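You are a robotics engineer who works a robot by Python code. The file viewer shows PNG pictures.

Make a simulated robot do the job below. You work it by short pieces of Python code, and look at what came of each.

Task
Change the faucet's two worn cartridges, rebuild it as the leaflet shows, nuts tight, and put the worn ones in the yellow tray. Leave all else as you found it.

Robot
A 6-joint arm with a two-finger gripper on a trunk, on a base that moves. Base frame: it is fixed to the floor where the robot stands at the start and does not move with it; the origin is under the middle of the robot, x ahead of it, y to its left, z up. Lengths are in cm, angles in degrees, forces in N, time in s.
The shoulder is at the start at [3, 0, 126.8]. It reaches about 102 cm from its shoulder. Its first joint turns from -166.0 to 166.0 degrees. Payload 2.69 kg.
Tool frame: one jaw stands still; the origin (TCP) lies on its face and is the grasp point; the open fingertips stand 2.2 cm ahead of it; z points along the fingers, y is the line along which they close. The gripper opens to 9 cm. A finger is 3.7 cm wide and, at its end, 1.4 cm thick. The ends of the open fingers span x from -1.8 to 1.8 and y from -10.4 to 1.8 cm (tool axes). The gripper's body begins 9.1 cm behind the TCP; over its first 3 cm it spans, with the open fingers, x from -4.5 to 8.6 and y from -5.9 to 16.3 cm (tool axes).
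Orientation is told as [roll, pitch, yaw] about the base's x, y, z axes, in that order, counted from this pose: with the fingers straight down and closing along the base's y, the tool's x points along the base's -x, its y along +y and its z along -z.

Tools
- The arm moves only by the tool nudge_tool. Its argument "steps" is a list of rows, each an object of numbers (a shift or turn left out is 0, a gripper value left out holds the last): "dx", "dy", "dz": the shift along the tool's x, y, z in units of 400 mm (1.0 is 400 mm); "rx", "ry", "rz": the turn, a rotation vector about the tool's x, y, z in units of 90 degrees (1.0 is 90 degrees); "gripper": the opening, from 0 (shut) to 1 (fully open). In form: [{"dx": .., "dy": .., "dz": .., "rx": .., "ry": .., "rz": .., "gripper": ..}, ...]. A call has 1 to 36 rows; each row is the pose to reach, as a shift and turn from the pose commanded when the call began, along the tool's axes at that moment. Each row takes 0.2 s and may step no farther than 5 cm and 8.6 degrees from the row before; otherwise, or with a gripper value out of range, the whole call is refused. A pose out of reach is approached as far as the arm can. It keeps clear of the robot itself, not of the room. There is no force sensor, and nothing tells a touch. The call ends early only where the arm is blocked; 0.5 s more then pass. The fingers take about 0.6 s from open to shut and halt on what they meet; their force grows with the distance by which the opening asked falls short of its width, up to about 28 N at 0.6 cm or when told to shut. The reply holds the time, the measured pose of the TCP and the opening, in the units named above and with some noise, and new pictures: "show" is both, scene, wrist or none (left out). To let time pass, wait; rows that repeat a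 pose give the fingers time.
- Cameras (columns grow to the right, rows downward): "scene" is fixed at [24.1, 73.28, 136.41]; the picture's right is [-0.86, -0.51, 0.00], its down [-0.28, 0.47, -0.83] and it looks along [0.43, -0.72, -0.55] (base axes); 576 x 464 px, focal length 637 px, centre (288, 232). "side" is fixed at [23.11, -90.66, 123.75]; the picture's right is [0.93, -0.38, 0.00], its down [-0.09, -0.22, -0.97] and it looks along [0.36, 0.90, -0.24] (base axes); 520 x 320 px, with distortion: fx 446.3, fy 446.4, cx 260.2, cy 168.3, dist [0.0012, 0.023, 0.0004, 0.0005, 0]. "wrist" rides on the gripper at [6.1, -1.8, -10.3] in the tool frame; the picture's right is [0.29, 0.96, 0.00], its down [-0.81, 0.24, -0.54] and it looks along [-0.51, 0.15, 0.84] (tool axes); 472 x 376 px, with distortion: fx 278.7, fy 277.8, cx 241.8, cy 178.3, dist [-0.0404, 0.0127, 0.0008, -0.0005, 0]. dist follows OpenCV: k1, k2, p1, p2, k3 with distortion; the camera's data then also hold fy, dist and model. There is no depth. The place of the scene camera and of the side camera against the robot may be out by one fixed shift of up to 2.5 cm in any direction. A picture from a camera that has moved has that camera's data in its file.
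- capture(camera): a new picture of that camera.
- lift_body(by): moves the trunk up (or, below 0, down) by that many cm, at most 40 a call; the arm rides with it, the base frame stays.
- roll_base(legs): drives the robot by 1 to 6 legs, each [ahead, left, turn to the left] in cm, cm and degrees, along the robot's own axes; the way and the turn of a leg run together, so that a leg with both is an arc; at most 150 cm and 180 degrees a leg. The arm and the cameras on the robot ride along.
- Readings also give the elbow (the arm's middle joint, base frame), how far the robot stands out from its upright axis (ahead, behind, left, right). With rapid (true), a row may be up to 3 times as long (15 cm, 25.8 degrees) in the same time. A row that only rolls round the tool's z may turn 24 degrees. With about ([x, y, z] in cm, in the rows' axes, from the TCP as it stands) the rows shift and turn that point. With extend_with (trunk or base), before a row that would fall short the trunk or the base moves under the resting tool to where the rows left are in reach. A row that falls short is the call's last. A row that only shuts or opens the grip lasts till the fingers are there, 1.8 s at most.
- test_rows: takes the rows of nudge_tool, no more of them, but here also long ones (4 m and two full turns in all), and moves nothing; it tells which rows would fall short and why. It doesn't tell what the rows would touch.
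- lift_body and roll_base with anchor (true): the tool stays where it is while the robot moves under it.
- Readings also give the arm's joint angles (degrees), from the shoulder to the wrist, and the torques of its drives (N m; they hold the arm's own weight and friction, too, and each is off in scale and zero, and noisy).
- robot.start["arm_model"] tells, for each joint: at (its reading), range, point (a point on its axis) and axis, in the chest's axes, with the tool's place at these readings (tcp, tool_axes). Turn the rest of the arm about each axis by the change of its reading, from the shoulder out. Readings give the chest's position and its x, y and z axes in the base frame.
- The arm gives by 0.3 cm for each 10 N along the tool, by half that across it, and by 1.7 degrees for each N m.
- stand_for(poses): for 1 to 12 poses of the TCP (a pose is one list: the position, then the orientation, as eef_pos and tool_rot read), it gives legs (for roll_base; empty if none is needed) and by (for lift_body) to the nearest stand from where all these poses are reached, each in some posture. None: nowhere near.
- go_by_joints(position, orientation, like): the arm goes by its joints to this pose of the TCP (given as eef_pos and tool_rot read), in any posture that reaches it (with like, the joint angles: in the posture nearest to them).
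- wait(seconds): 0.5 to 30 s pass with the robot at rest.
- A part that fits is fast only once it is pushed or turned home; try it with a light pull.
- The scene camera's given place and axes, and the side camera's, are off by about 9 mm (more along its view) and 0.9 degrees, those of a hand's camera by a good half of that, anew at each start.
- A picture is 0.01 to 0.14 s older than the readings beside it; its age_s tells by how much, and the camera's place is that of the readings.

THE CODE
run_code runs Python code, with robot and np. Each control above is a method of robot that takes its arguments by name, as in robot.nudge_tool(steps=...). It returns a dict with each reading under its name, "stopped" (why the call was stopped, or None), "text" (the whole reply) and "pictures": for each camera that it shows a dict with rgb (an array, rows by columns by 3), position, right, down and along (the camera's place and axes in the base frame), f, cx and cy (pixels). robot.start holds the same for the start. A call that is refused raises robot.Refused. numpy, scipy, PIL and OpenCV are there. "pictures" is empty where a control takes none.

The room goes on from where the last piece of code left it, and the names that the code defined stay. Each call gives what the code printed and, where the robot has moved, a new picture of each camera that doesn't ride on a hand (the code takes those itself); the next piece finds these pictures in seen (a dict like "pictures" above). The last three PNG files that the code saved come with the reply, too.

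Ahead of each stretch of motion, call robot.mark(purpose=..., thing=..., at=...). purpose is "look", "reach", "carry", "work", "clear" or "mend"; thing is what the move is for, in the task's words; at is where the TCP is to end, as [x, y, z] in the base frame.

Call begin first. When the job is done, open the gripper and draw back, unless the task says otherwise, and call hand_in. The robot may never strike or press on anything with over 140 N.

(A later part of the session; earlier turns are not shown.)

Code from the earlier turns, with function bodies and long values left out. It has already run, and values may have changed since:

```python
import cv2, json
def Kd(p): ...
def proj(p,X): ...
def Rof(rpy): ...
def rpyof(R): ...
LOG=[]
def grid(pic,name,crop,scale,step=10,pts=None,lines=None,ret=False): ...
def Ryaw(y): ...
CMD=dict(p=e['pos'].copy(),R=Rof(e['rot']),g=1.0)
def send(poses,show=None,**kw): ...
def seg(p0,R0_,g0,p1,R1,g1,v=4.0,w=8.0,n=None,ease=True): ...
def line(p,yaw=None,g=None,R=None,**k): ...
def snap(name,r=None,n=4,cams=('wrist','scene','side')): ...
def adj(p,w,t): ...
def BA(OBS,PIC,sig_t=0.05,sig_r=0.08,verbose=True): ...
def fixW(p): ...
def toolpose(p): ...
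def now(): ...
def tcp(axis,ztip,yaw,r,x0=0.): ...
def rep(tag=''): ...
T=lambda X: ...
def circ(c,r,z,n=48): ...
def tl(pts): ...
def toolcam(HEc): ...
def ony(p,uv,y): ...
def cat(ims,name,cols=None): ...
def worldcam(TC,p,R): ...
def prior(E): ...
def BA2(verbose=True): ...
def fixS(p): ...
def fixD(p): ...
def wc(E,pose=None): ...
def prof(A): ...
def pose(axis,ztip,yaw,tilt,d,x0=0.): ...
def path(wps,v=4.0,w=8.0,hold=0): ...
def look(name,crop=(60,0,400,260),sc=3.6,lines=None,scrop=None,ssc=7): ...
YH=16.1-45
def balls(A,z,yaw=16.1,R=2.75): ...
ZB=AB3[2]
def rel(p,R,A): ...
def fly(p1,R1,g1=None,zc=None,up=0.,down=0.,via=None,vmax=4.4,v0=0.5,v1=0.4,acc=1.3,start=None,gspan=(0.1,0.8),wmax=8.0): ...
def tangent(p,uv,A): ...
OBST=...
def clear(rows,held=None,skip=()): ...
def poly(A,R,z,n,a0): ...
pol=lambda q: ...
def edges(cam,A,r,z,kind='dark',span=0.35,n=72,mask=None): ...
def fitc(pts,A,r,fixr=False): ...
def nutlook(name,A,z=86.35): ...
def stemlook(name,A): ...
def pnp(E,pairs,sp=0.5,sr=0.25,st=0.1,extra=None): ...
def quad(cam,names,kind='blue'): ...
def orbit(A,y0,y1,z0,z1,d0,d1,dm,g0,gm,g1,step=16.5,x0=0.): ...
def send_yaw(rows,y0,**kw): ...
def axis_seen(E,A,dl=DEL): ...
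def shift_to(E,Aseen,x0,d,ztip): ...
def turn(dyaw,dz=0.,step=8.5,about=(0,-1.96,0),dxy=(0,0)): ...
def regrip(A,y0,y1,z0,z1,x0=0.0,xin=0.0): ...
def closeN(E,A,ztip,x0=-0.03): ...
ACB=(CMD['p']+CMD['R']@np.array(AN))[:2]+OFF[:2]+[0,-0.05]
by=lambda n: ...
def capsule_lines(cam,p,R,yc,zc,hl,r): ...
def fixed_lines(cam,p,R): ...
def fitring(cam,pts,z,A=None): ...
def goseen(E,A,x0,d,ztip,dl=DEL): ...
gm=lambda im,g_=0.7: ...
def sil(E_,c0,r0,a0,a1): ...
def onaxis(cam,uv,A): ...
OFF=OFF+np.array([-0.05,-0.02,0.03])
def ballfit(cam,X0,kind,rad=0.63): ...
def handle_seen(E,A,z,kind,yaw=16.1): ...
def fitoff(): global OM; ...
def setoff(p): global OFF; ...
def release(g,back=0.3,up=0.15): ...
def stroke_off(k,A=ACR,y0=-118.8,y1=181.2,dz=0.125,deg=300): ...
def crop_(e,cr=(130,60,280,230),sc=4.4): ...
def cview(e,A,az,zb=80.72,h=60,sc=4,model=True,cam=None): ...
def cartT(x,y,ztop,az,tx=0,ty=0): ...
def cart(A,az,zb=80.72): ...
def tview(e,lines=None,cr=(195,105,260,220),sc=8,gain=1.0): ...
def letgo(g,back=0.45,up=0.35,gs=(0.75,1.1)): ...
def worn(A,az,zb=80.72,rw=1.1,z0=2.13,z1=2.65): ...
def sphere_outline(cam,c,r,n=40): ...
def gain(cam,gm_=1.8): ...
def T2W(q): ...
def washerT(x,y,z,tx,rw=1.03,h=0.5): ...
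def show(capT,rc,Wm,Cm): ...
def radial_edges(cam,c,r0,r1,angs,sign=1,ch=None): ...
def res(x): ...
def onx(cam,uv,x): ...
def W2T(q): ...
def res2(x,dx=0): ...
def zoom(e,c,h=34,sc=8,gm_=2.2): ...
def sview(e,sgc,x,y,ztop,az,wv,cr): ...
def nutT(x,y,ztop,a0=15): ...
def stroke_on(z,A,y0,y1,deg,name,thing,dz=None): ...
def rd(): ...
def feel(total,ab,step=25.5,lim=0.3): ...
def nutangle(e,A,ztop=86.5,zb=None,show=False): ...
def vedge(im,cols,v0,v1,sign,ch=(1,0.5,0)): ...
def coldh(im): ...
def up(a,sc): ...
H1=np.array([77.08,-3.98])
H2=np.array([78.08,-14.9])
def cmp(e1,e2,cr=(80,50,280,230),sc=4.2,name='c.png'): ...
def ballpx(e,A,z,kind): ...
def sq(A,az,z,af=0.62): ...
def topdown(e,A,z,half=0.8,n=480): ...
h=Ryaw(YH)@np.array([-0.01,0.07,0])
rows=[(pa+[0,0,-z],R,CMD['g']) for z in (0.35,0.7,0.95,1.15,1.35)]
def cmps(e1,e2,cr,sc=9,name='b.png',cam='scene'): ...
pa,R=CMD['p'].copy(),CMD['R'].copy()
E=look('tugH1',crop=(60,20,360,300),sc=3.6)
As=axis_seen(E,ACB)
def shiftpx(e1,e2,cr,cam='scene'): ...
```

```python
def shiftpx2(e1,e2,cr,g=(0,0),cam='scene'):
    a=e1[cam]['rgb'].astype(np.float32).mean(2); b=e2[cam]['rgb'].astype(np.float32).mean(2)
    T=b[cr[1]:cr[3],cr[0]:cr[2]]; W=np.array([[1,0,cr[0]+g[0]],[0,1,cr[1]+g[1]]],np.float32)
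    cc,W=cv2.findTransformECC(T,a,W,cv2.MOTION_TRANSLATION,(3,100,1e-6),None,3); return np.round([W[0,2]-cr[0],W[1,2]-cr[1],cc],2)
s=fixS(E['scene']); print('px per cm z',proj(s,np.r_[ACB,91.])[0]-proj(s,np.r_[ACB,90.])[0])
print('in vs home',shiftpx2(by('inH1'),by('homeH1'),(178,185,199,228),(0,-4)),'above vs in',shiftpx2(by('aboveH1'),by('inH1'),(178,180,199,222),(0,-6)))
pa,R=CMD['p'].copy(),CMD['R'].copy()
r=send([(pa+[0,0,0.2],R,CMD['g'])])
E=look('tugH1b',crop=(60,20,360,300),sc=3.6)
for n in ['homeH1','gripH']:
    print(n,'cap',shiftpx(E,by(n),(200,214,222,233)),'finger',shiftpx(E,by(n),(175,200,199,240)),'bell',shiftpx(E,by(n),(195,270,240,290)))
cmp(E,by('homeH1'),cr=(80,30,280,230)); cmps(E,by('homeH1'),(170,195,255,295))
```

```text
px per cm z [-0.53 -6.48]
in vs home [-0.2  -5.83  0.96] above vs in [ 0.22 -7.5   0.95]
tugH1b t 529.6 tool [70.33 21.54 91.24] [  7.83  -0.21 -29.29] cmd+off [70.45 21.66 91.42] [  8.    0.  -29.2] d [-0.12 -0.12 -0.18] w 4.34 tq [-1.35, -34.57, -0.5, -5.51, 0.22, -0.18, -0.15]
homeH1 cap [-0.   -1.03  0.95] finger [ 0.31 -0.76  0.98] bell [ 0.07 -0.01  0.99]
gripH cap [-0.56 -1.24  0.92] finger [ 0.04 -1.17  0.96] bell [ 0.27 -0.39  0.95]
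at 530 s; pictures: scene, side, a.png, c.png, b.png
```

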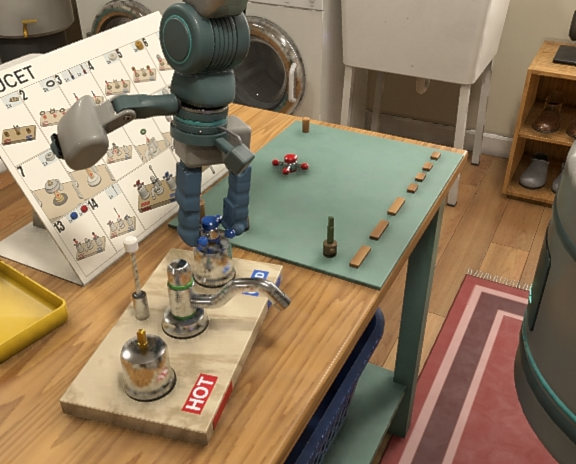

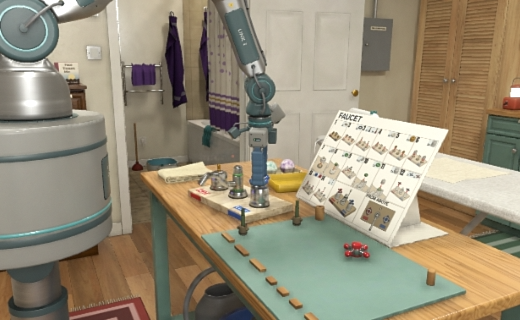

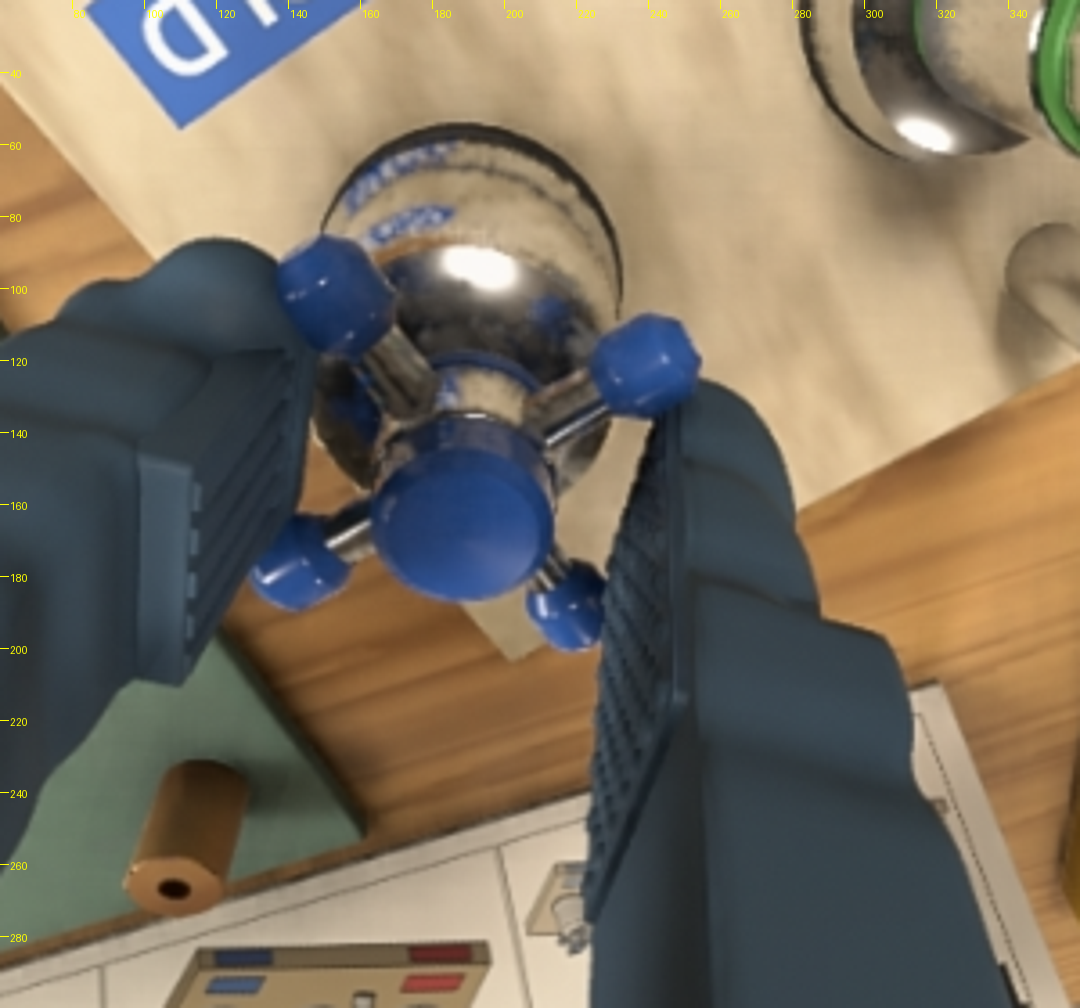

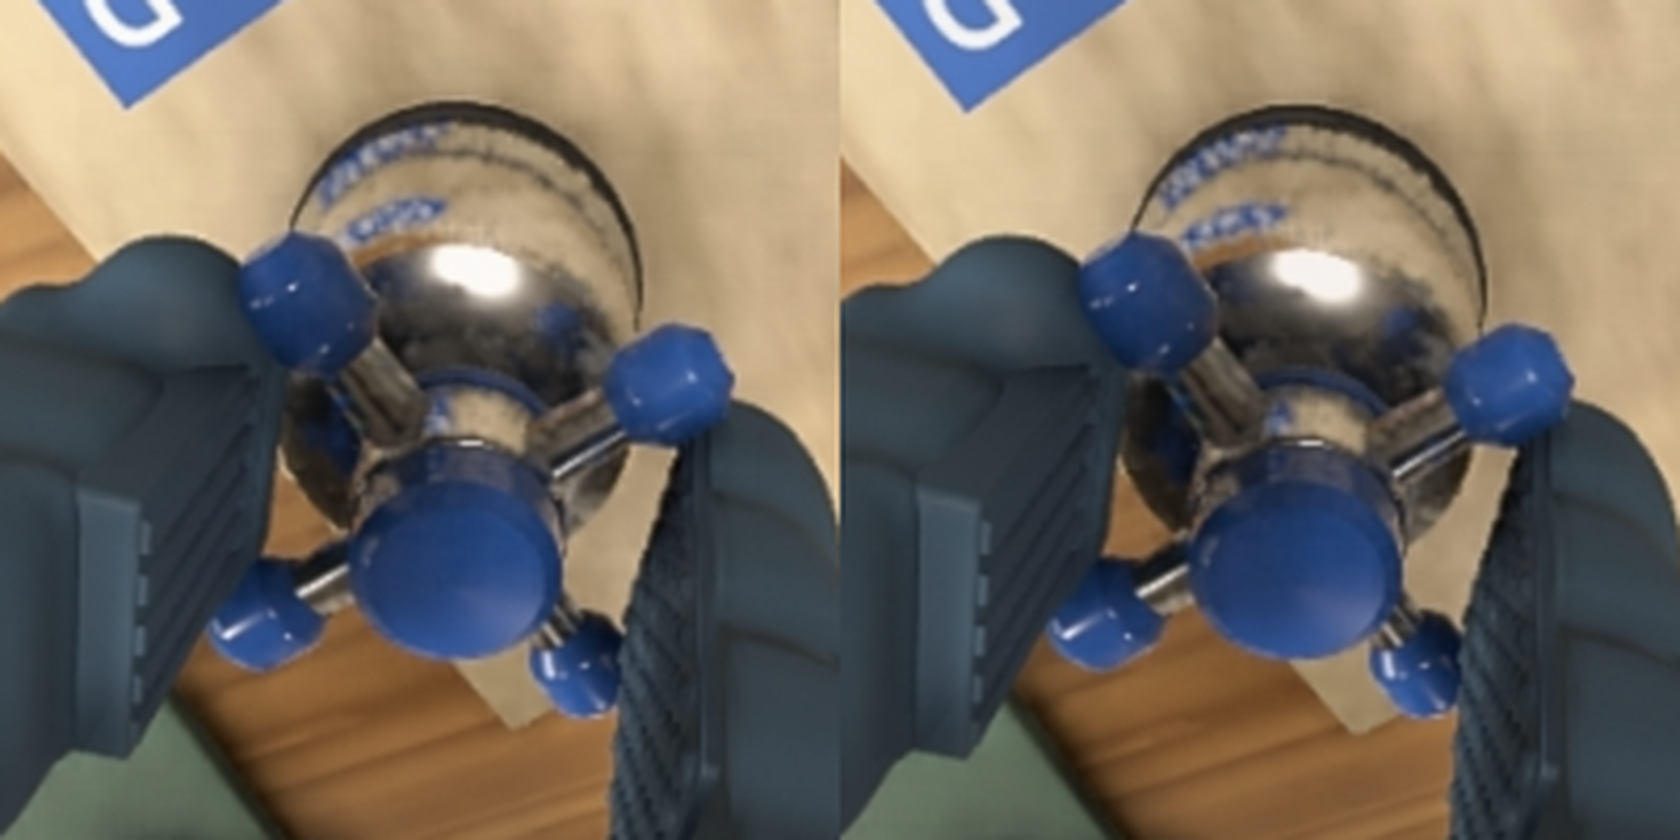

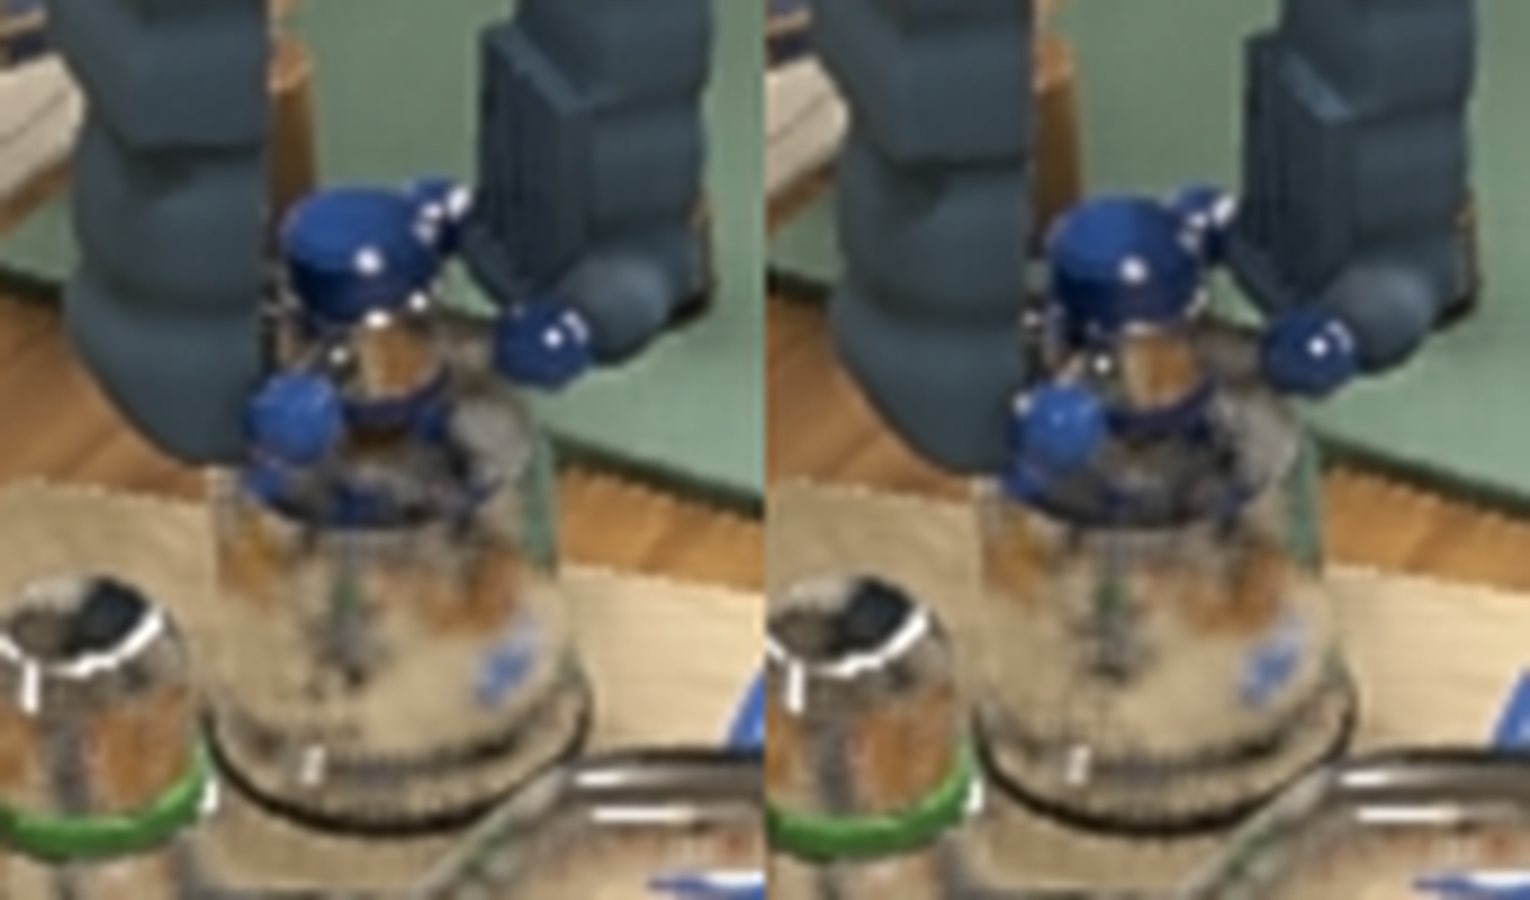

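```python
print('stem cold new vs old',shiftpx(by('preH1'),by('H1down'),(204,223,219,236)))
print('stem hot new vs old',shiftpx(by('preH1'),by('H2down'),(134,326,150,340)))
for n in ['rolled','in1','abovecap','preH','gripH']:
    try: print(n,'cap',shiftpx(by('homeH1'),by(n),(203,214,218,228)),'ball',shiftpx(by('homeH1'),by(n),(224,229,235,240)),'ball2',shiftpx(by('homeH1'),by(n),(198,236,209,246)), 'col',shiftpx(by('homeH1'),by(n),(165,255,195,300)))
    except Exception as ex: print(n,'x')
nm=[e['name'] for e in LOG]
for i,n in enumerate(nm):
    if n.startswith('pull'):
        a,b=LOG[i-1],LOG[i]; print(a['name'],n,'cmd',np.round(b['cmd'][0][2]-a['cmd'][0][2],2),'got',np.round(prior(b)[0][2]-prior(a)[0][2],2),'j2',a['tq'][1],b['tq'][1])
```

```text
stem cold new vs old [0.38 0.52 0.74]
stem hot new vs old [-0.51  0.18  0.96]
rolled cap [-0.21 -0.05  0.83] ball [-1.16  0.38  0.47] ball2 [-0.62  0.44  0.62] col [-0.09  0.03  0.9 ]
in1 cap [-0.34 -0.14  0.63] ball [-0.83  0.29  0.42] ball2 [-0.5   0.23  0.63] col [-0.08  0.08  0.91]
abovecap cap [-0.39 -0.2   0.71] ball [-0.91  0.27  0.5 ] ball2 [-0.28 -0.22  0.66] col [-0.17  0.05  0.98]
preH cap [-0.18 -0.1   0.97] ball [-1.56  0.51  0.75] ball2 [0.13 0.06 0.79] col [-0.09  0.05  0.97]
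gripH cap [-0.54 -0.05  0.98] ball [-0.99  0.18  0.77] ball2 [-0.37 -0.92  0.7 ] col [-0.16  0.01  0.98]
gripH pullH cmd 0.8 got 0.83 j2 -32.45 -34.73
gripB pullB cmd 0.9 got 0.89 j2 -33.41 -35.46
gripW pullW cmd 1.0 got 0.51 j2 -26.69 -33.56
gripC pullC cmd 1.0 got 0.99 j2 -34.87 -33.24
gripHR pullHR cmd 0.9 got 0.84 j2 -32.64 -34.1
gripW2 pullW2 cmd 1.0 got 0.91 j2 -29.87 -30.33
gripW2c pullW2c cmd 1.0 got 1.0 j2 -30.43 -30.64
gripW1 pullW1 cmd 1.0 got 1.0 j2 -37.28 -37.15
at 530 s; pictures: none, as the robot has not moved
```

```python
pa,R=CMD['p'].copy(),CMD['R'].copy()
zs=by('tugH1')['cmd'][0][2]-0.06   # command at which it just sits
robot.mark(purpose='work',thing='cold handle',at=[float(x) for x in np.r_[pa[:2],zs]+OFF])
rows=[(np.r_[pa[:2],zs+z],R,CMD['g']) for z in (0.8,1.4,1.85,1.85,1.55,1.25,0.85,0.4,0.0,-0.35,-0.65,-0.9,-0.9)]
r=send(rows)
E=look('homeH1b',crop=(60,20,360,300),sc=3.6)
for n in ['homeH1','gripH']:
    print(n,'cap',shiftpx(E,by(n),(203,214,218,228)),'finger',shiftpx(E,by(n),(175,200,199,240)),'bell',shiftpx(E,by(n),(195,270,240,290)))
print(ballpx(E,ACB,ZB,'blue')-ballpx(by('gripH1'),H1,81.9,'blue'))
cmp(E,by('homeH1'),cr=(80,30,280,230)); cmps(E,by('homeH1'),(170,195,255,295))
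```

```text
homeH1b t 532.2 tool [70.42 21.48 90.97] [  7.37  -0.38 -29.42] cmd+off [70.45 21.66 90.26] [  8.    0.  -29.2] d [-0.03 -0.18  0.71] w 4.34 tq [-0.22, -21.04, -0.06, -3.35, -0.15, -0.51, -0.28]
homeH1 cap [0.2  0.07 0.98] finger [0.21 0.02 0.99] bell [ 0.07 -0.03  0.99]
gripH cap [-0.27  0.08  0.96] finger [-0.04 -0.41  0.99] bell [ 0.23 -0.44  0.96]
[[ 0.09 -0.19]
 [-0.23  0.38]
 [-0.26  0.01]
 [ 0.25 -0.26]]
at 532 s; pictures: scene, side, a.png, c.png, b.png
```

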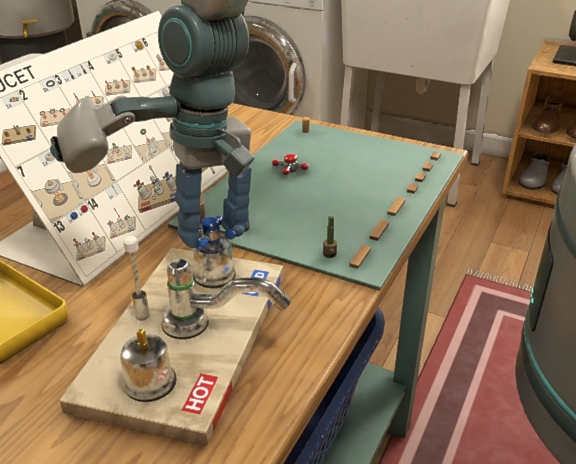

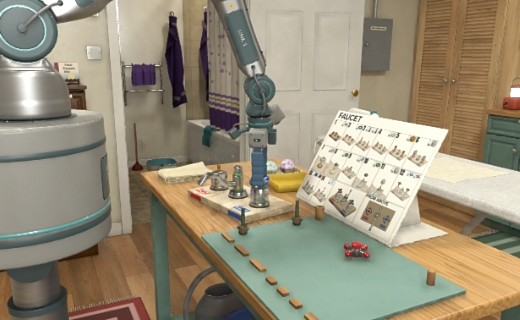

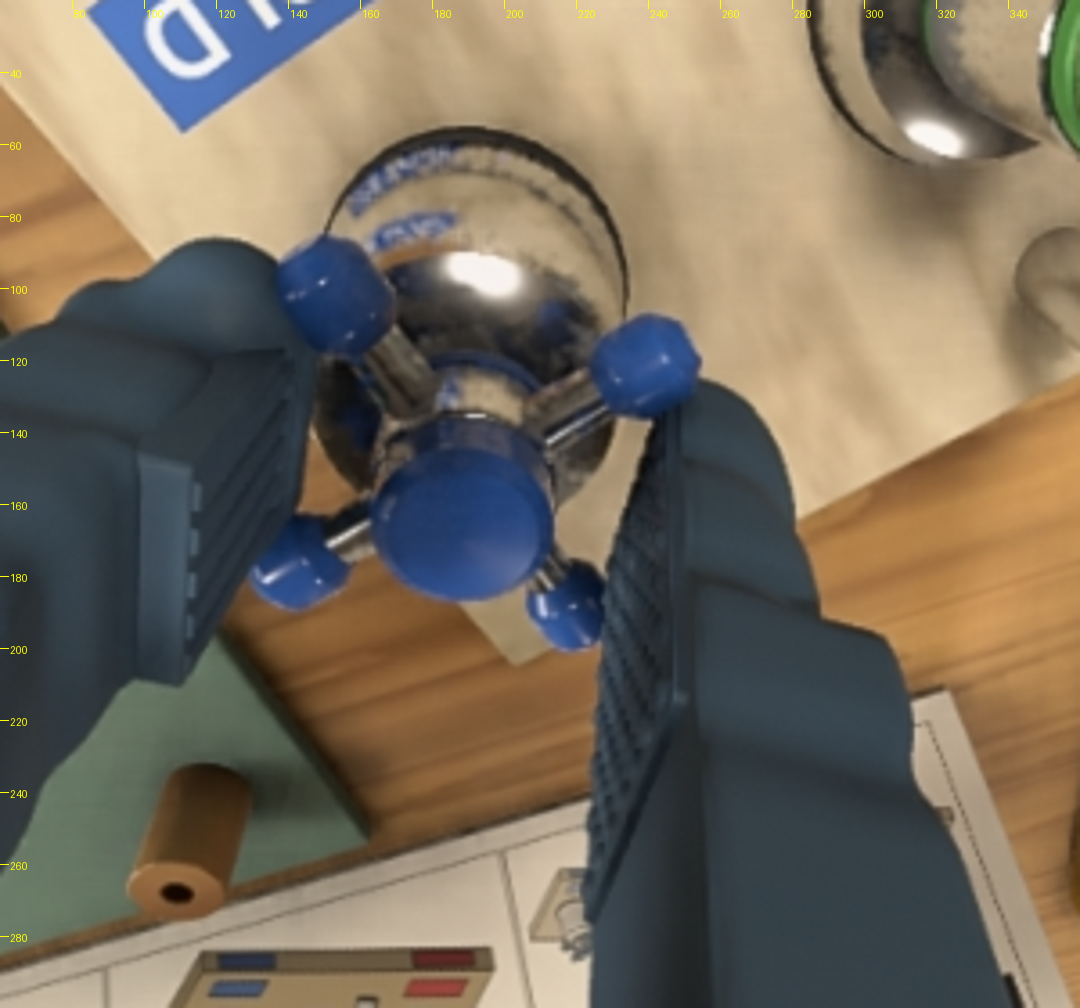

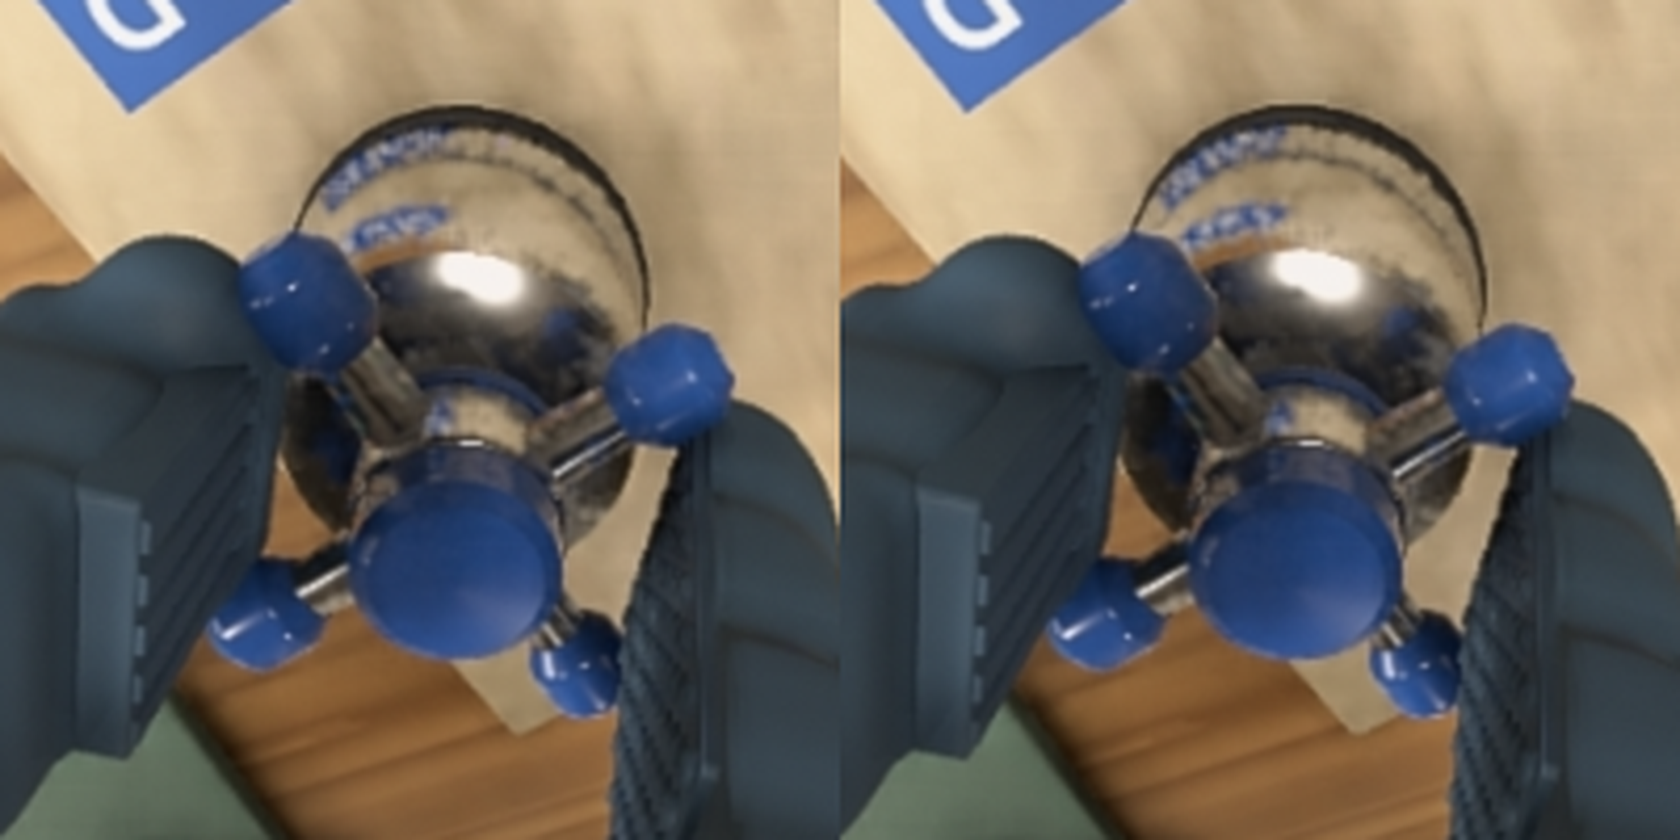

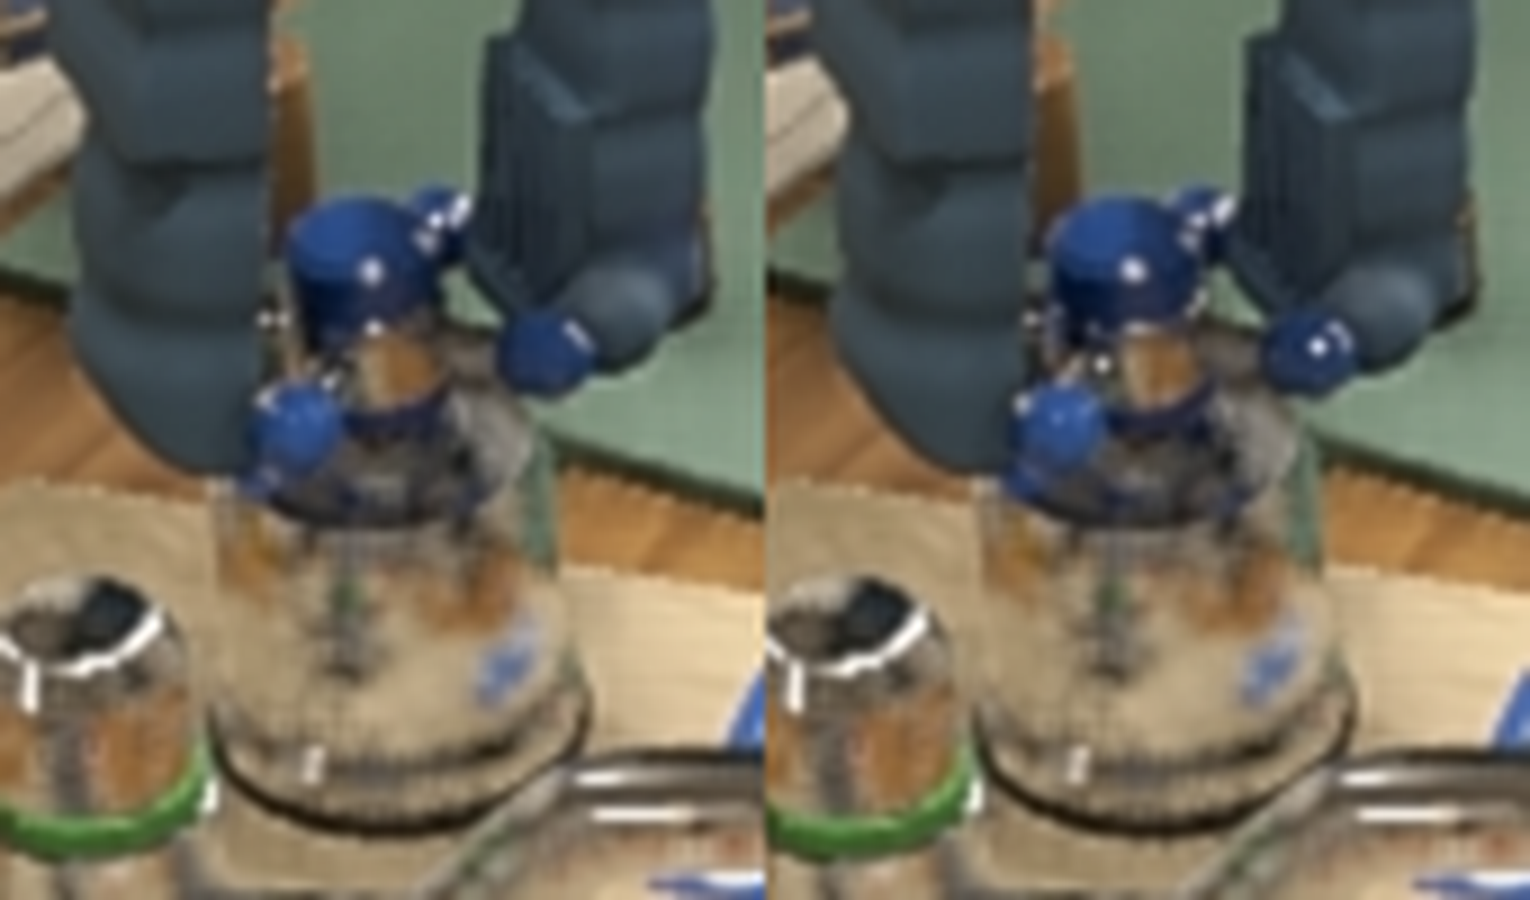

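```python
pa,R=CMD['p'].copy(),CMD['R'].copy()
r=send([(np.r_[pa[:2],zs-0.3],R,CMD['g']),(np.r_[pa[:2],zs+0.1],R,CMD['g']),(np.r_[pa[:2],zs+0.21],R,CMD['g'])])
E=snap('tugH1c',n=8); p,Rr=prior(E); print(p,p-CMD['p']-OFF,E['tq'])
for n in ['homeH1b','tugH1','tugH1b','gripH']:
    print(n,'cap',shiftpx(E,by(n),(203,214,218,228)),'finger',shiftpx(E,by(n),(175,200,199,240)),'bell',shiftpx(E,by(n),(195,270,240,290)),'wrist board',shiftpx(E,by(n),(270,10,350,80),cam='wrist'))
cmps(E,by('homeH1b'),(170,195,255,295))
```

```text
[70.43 21.61 91.12] [-0.02 -0.05 -0.25] [-1.33, -35.59, -0.61, -6.58, 0.14, -0.49, -0.17]
homeH1b cap [-0.09 -0.18  0.99] finger [ 0.09 -0.15  1.  ] bell [0.02 0.02 1.  ] wrist board [-1.19  0.1   1.  ]
tugH1 cap [0.12 0.03 0.99] finger [0.12 0.   1.  ] bell [ 0.06 -0.02  1.  ] wrist board [-0.1   0.51  1.  ]
tugH1b cap [0.22 1.07 0.98] finger [-0.05  0.64  0.99] bell [ 0.04 -0.04  0.98] wrist board [1.33 1.16 0.99]
gripH cap [-0.3  -0.02  0.98] finger [ 0.05 -0.52  0.99] bell [ 0.23 -0.41  0.96] wrist board [ 0.54 -1.5   0.99]
at 533 s; pictures: scene, side, b.png
```

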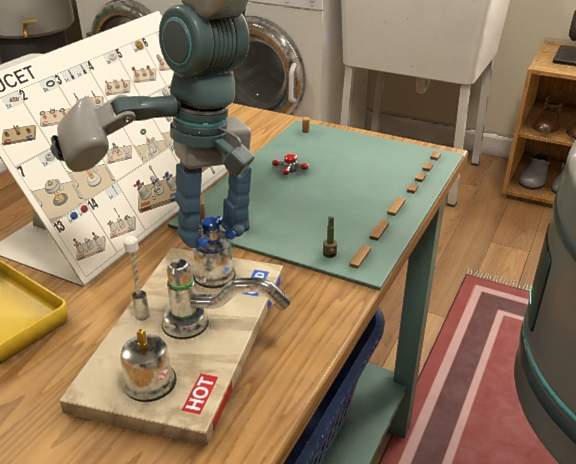

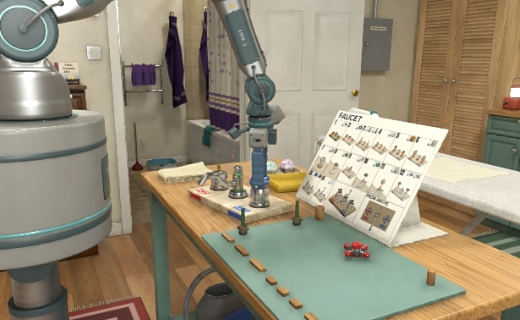

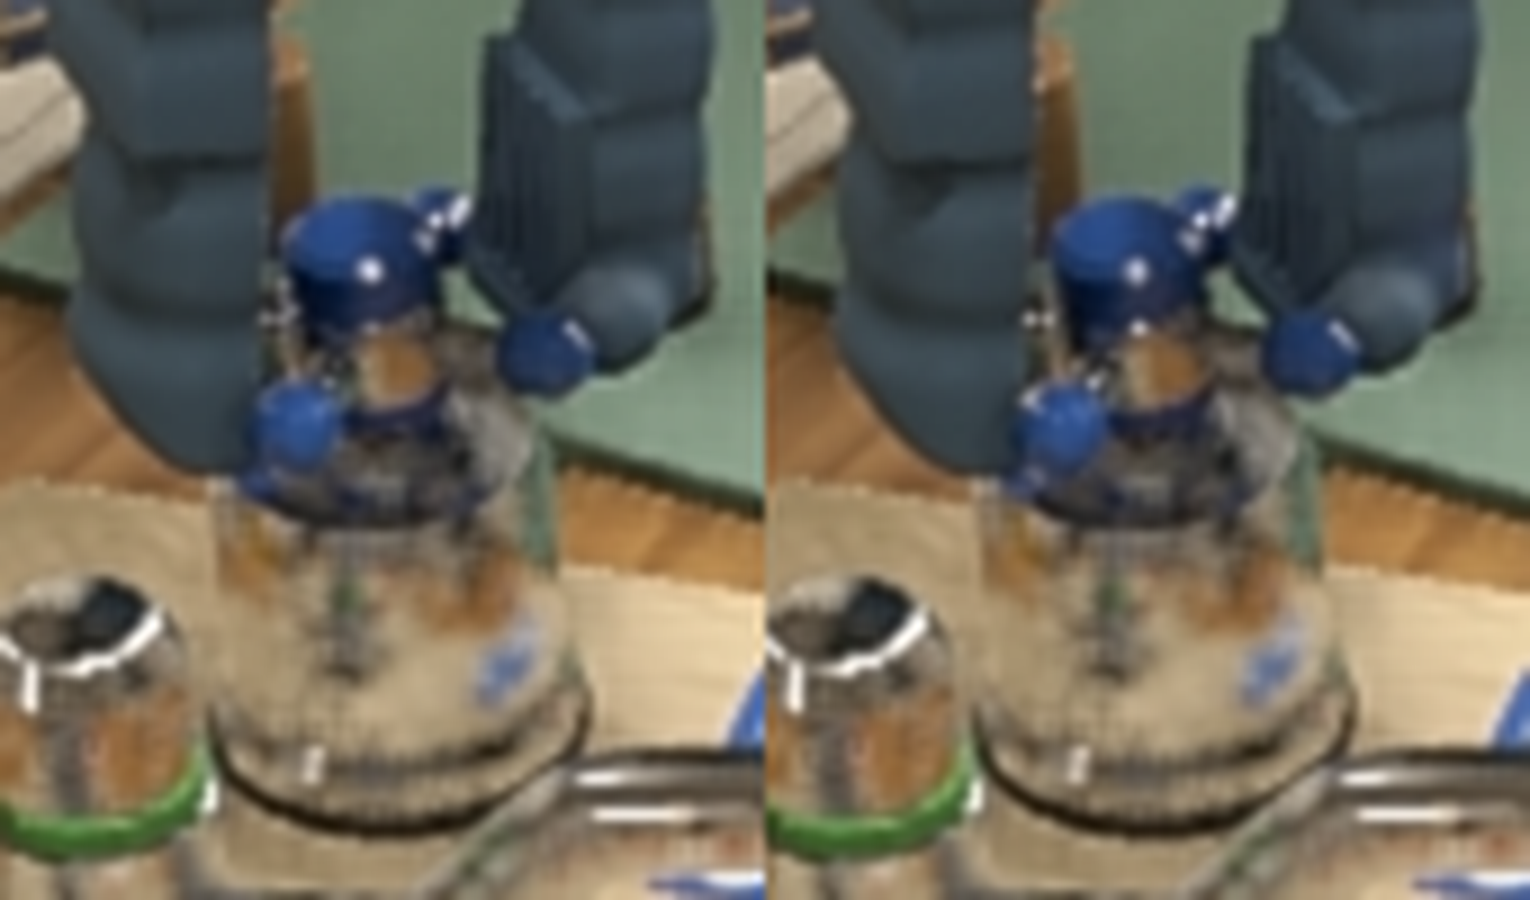

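```python
OBST.pop('H1'); OBST['handleC']=(ACB[0],ACB[1],3.4,91.2)
pa,R=CMD['p'].copy(),CMD['R'].copy(); y=R[:,1]*[1,1,0]; y/=np.linalg.norm(y)
pn=np.r_[pa[:2],zs-0.15]
rel_rows=[(pn,R,3.2/9),(pn,R,4.4/9),(pn+y*0.1,R,5.0/9),(pn+y*0.6+[0,0,0.2],R,5.6/9)]
setoff(H2)
p1,R1=pose(H2,81.3,YH,8,3.1,0.0)
rows=fly(p1,R1,g1=5.6,zc=95.0,up=3.0,down=3.0,start=rel_rows[-1],v0=0.7)
gap=clear(rows,skip=('H2','bellC','valveC','nutC','stemC','handleC'))
print(np.array([np.r_[r_[0]+OFF,r_[2]*9] for r_ in rows]))
print(clear(rows[3:],skip=('H2',)))
```

```text
rows 16 gaps {}
[[ 70.71  22.08  92.2    5.6 ]
 [ 70.71  22.08  93.38   5.6 ]
 [ 70.91  21.27  94.88   5.6 ]
 [ 71.86  17.5   95.     5.6 ]
 [ 72.92  13.3   95.     5.6 ]
 [ 73.99   9.1   95.     5.6 ]
 [ 75.05   4.9   95.     5.6 ]
 [ 76.11   0.7   95.     5.6 ]
 [ 77.17  -3.49  94.87   5.6 ]
 [ 78.2   -7.58  93.93   5.6 ]
 [ 79.05 -10.95  91.49   5.6 ]
 [ 79.39 -12.31  88.21   5.6 ]
 [ 79.43 -12.45  85.98   5.6 ]
 [ 79.43 -12.45  84.83   5.6 ]
 [ 79.43 -12.45  84.     5.6 ]
 [ 79.43 -12.45  83.48   5.6 ]]
rows 13 gaps {'stemC': 1.2, 'bellC': 2.9, 'handleC': -0.0}
-0.018822389615039015
at 533 s; pictures: none, as the robot has not moved
```

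```python
robot.mark(purpose='clear',thing='cold handle',at=[float(x) for x in rows[2][0]+OFF])
send(rel_rows+rows[:3])
robot.mark(purpose='reach',thing='hot handle',at=[float(x) for x in p1])
r=send(rows[3:])
E=look('preH2',crop=(60,20,360,300),sc=3.6)
c,ya=handle_seen(E,H2,81.9,'red'); print(rel(*prior(E),c))
for n in ['rolled','in1']:
    print(n,'cap',shiftpx(E,by(n),(203,214,218,228)),'ball',shiftpx(E,by(n),(224,229,235,240)),'ball2',shiftpx(E,by(n),(198,236,209,246)), 'col',shiftpx(E,by(n),(165,255,195,300)))
cmps(E,by('rolled'),(170,195,255,295),name='c.png')
```

```text
preH2 t 538.5 tool [ 79.51 -12.43  83.5 ] [  7.96  -0.21 -28.85] cmd+off [ 79.43 -12.45  83.48] [  8.    0.  -28.9] d [0.08 0.02 0.02] w 5.65 tq [-0.65, -40.16, -0.44, -8.44, -0.1, -0.22, -0.13]
handle [ 78.12 -14.85] R [2.82 2.76 2.74 2.8 ] yaw 15.7
{'x0': np.float64(0.06), 'd': np.float64(3.09), 'ztip': np.float64(81.32), 'rpy': array([  7.96,  -0.21, -28.85])}
rolled cap [0.07 0.11 0.98] ball [-0.38 -0.04  0.89] ball2 [-0.15  0.23  0.95] col [-0.16  0.03  0.98]
in1 cap [ 0.05 -0.04  0.95] ball [-0.42 -0.19  0.9 ] ball2 [-0.12  0.16  0.94] col [-0.17  0.07  0.98]
at 538 s; pictures: scene, side, a.png, b.png, c.png
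```

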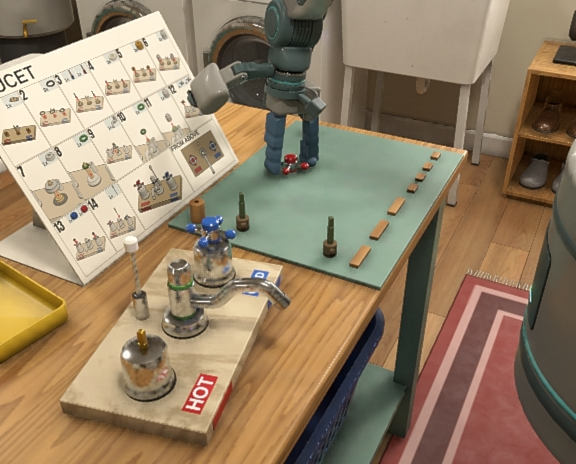

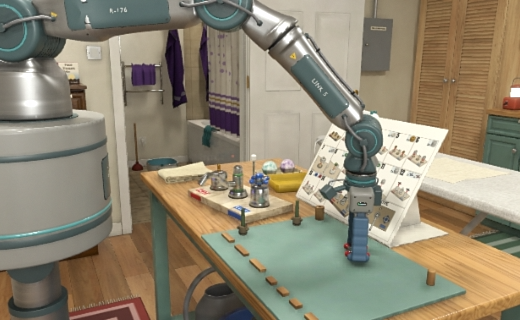

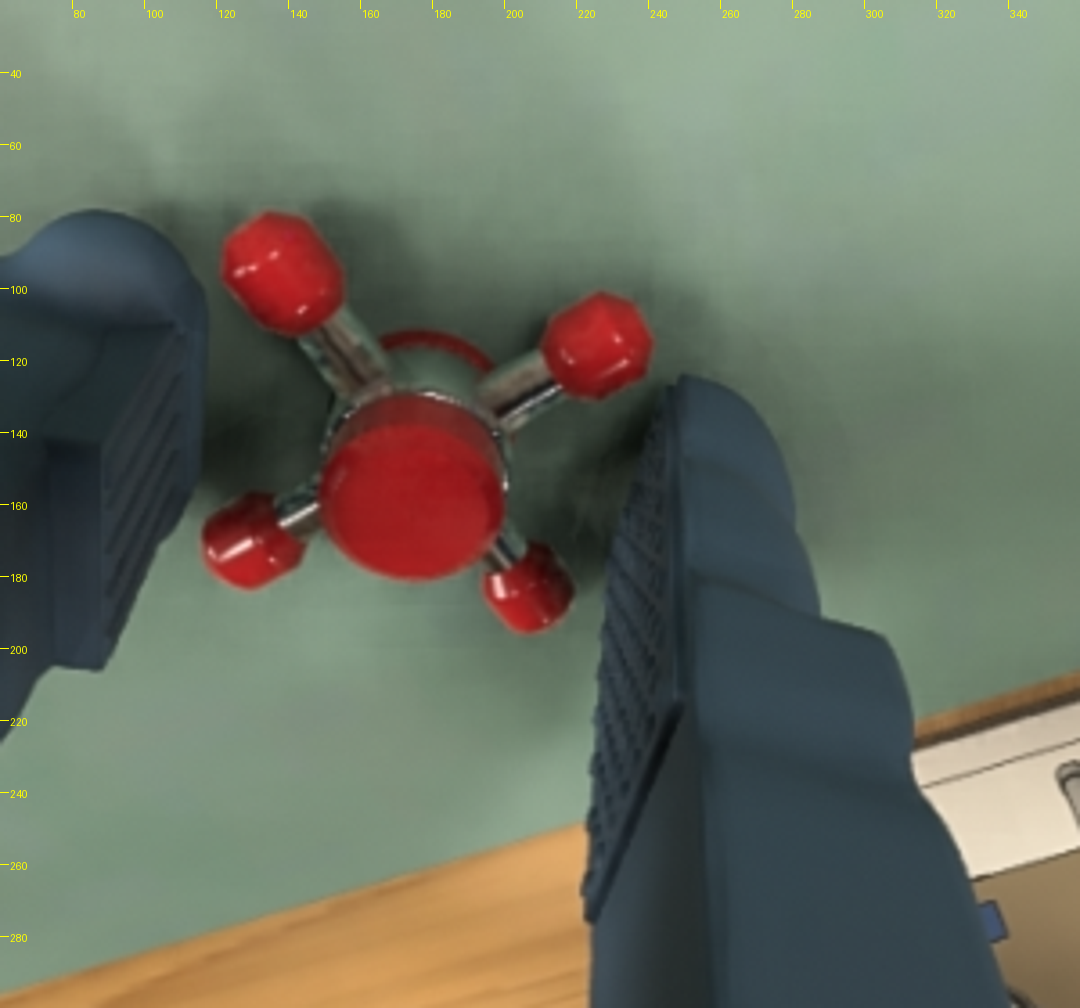

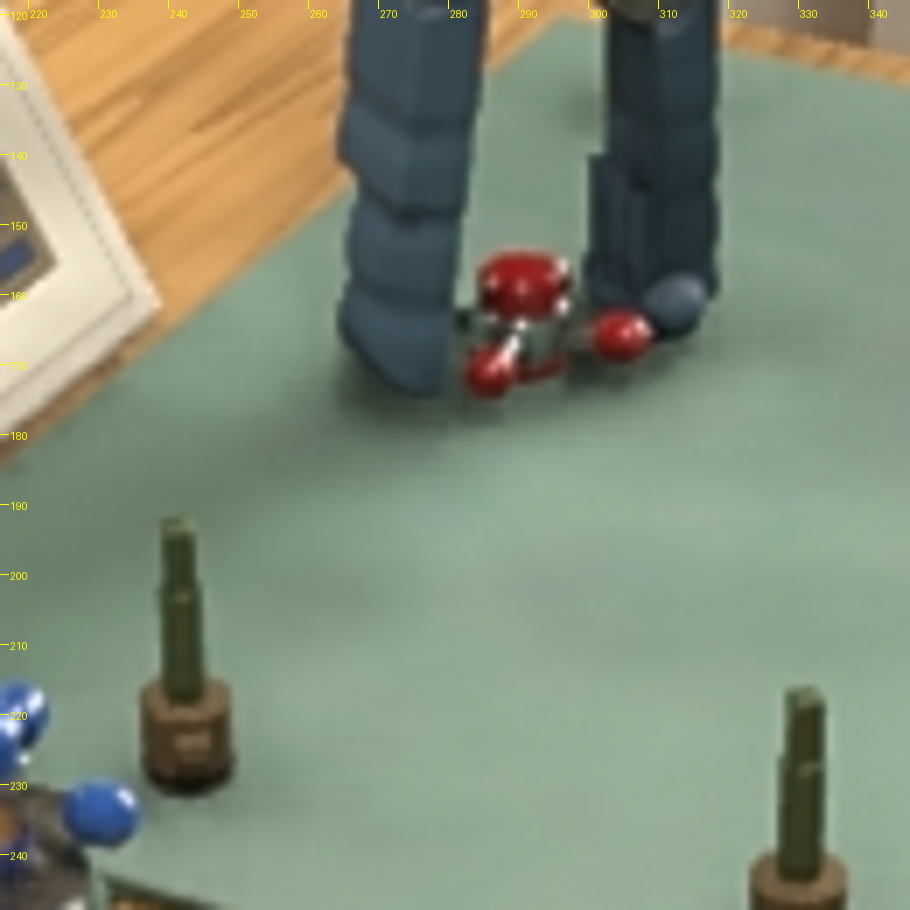

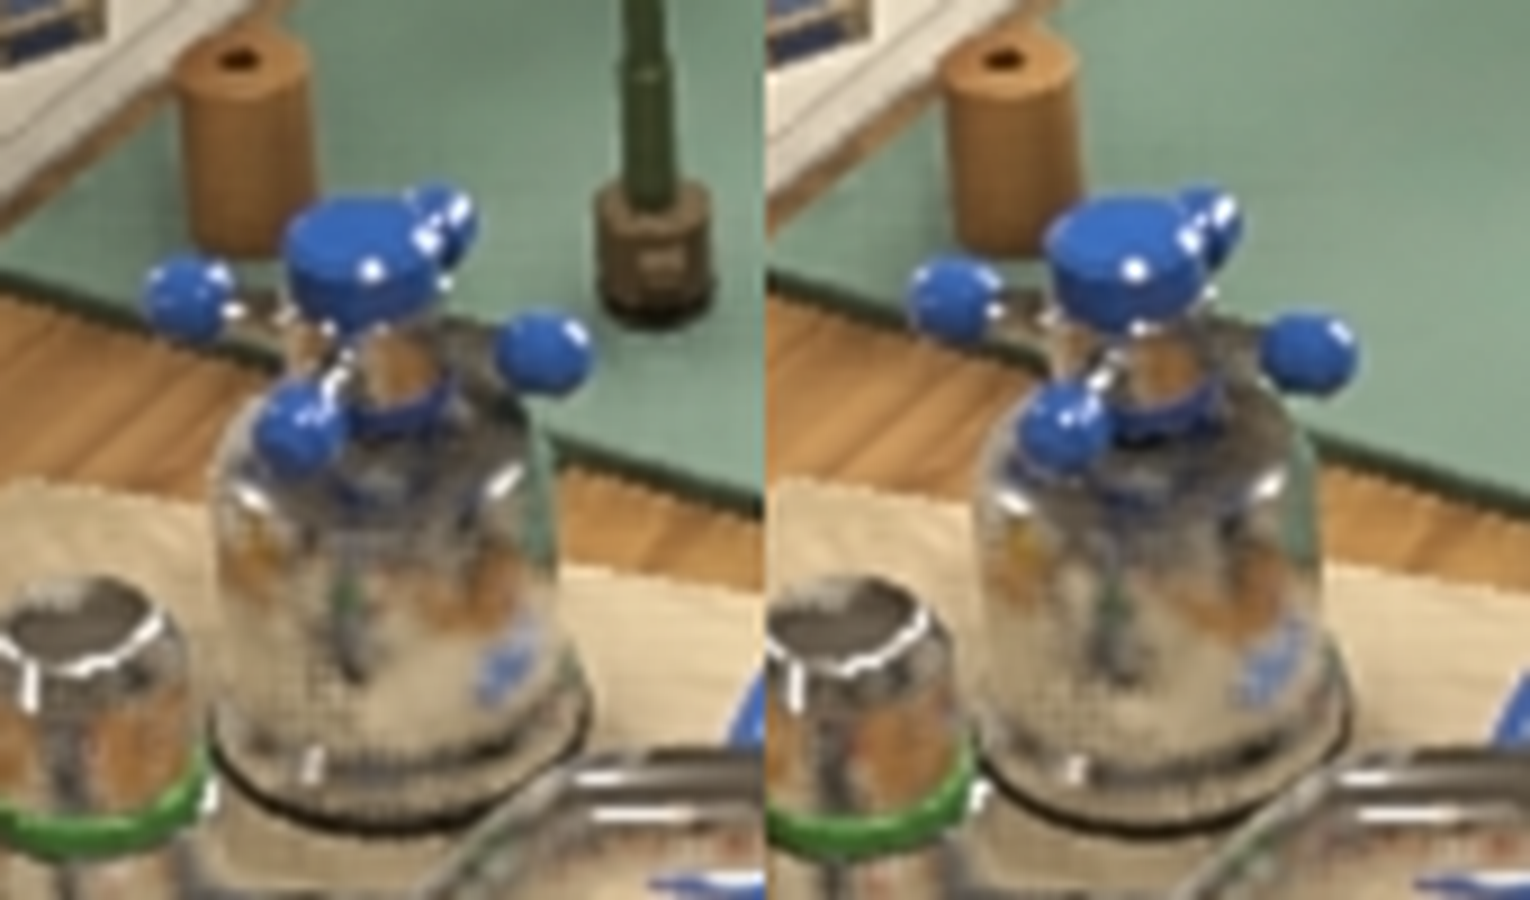

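```python
cb=(200,274,238,290); hb=(120,382,180,404)
for n in ['in1','preH','gripH','pullH','H1down','preB','gripB','homeB1','preH1','aboveH1','homeH1b','preH2']:
    try: print('cold',n,shiftpx(by(n),by('rolled'),cb))
    except Exception as ex: print(n,'x')
for n in ['in1','H1down','aboveHR','gripHR','pullHR','H2down','preBR','preBR2','gripBR','homeB2','preB1','preH2']:
    try: print('hot',n,shiftpx(by(n),by('rolled'),hb))
    except Exception as ex: print(n,'x')
ims=[by(n)['wrist']['rgb'][55:135,125:255] for n in ['preB','gripB','homeB1','preBR2','gripBR','homeB2']]
up(np.concatenate([np.concatenate(ims[:3],1),np.concatenate(ims[3:],1)],0),5).save('a.png')
ims=[by(n)['scene']['rgb'][320:410,105:190] for n in ['H2down','gripBR','homeB2','preH2']]
up(np.concatenate(ims,1),5.6).save('b.png')
```

```text
cold in1 [ 0.06 -0.04  0.98]
cold preH [ 0.14 -0.02  0.96]
cold gripH [ 0.12 -0.04  0.97]
cold pullH [ 0.1  -0.03  0.97]
cold H1down [ 0.08 -0.04  0.98]
cold preB [0.21 0.01 0.92]
cold gripB [ 0.59 -0.14  0.91]
cold homeB1 [-0.33 -0.29  0.82]
cold preH1 [ 0.3  -0.44  0.95]
cold aboveH1 [ 0.36 -0.42  0.93]
cold homeH1b [ 0.35 -0.44  0.93]
cold preH2 [ 0.37 -0.45  0.94]
hot in1 [-0.03  0.03  1.  ]
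hot H1down [-0.03  0.03  1.  ]
hot aboveHR [-0.11  0.04  0.98]
hot gripHR [-0.08  0.11  0.98]
hot pullHR [-0.08  0.09  0.99]
hot H2down [ 0.21 -0.04  0.98]
hot preBR [-0.29  0.24  0.78]
hot preBR2 [-0.28  0.25  0.78]
hot gripBR [ 0.23 -0.15  0.78]
hot homeB2 [-0.87  0.21  0.78]
hot preB1 [ 0.06 -0.15  0.95]
hot preH2 [ 0.22 -0.21  0.94]
at 538 s; pictures: a.png, b.png
```

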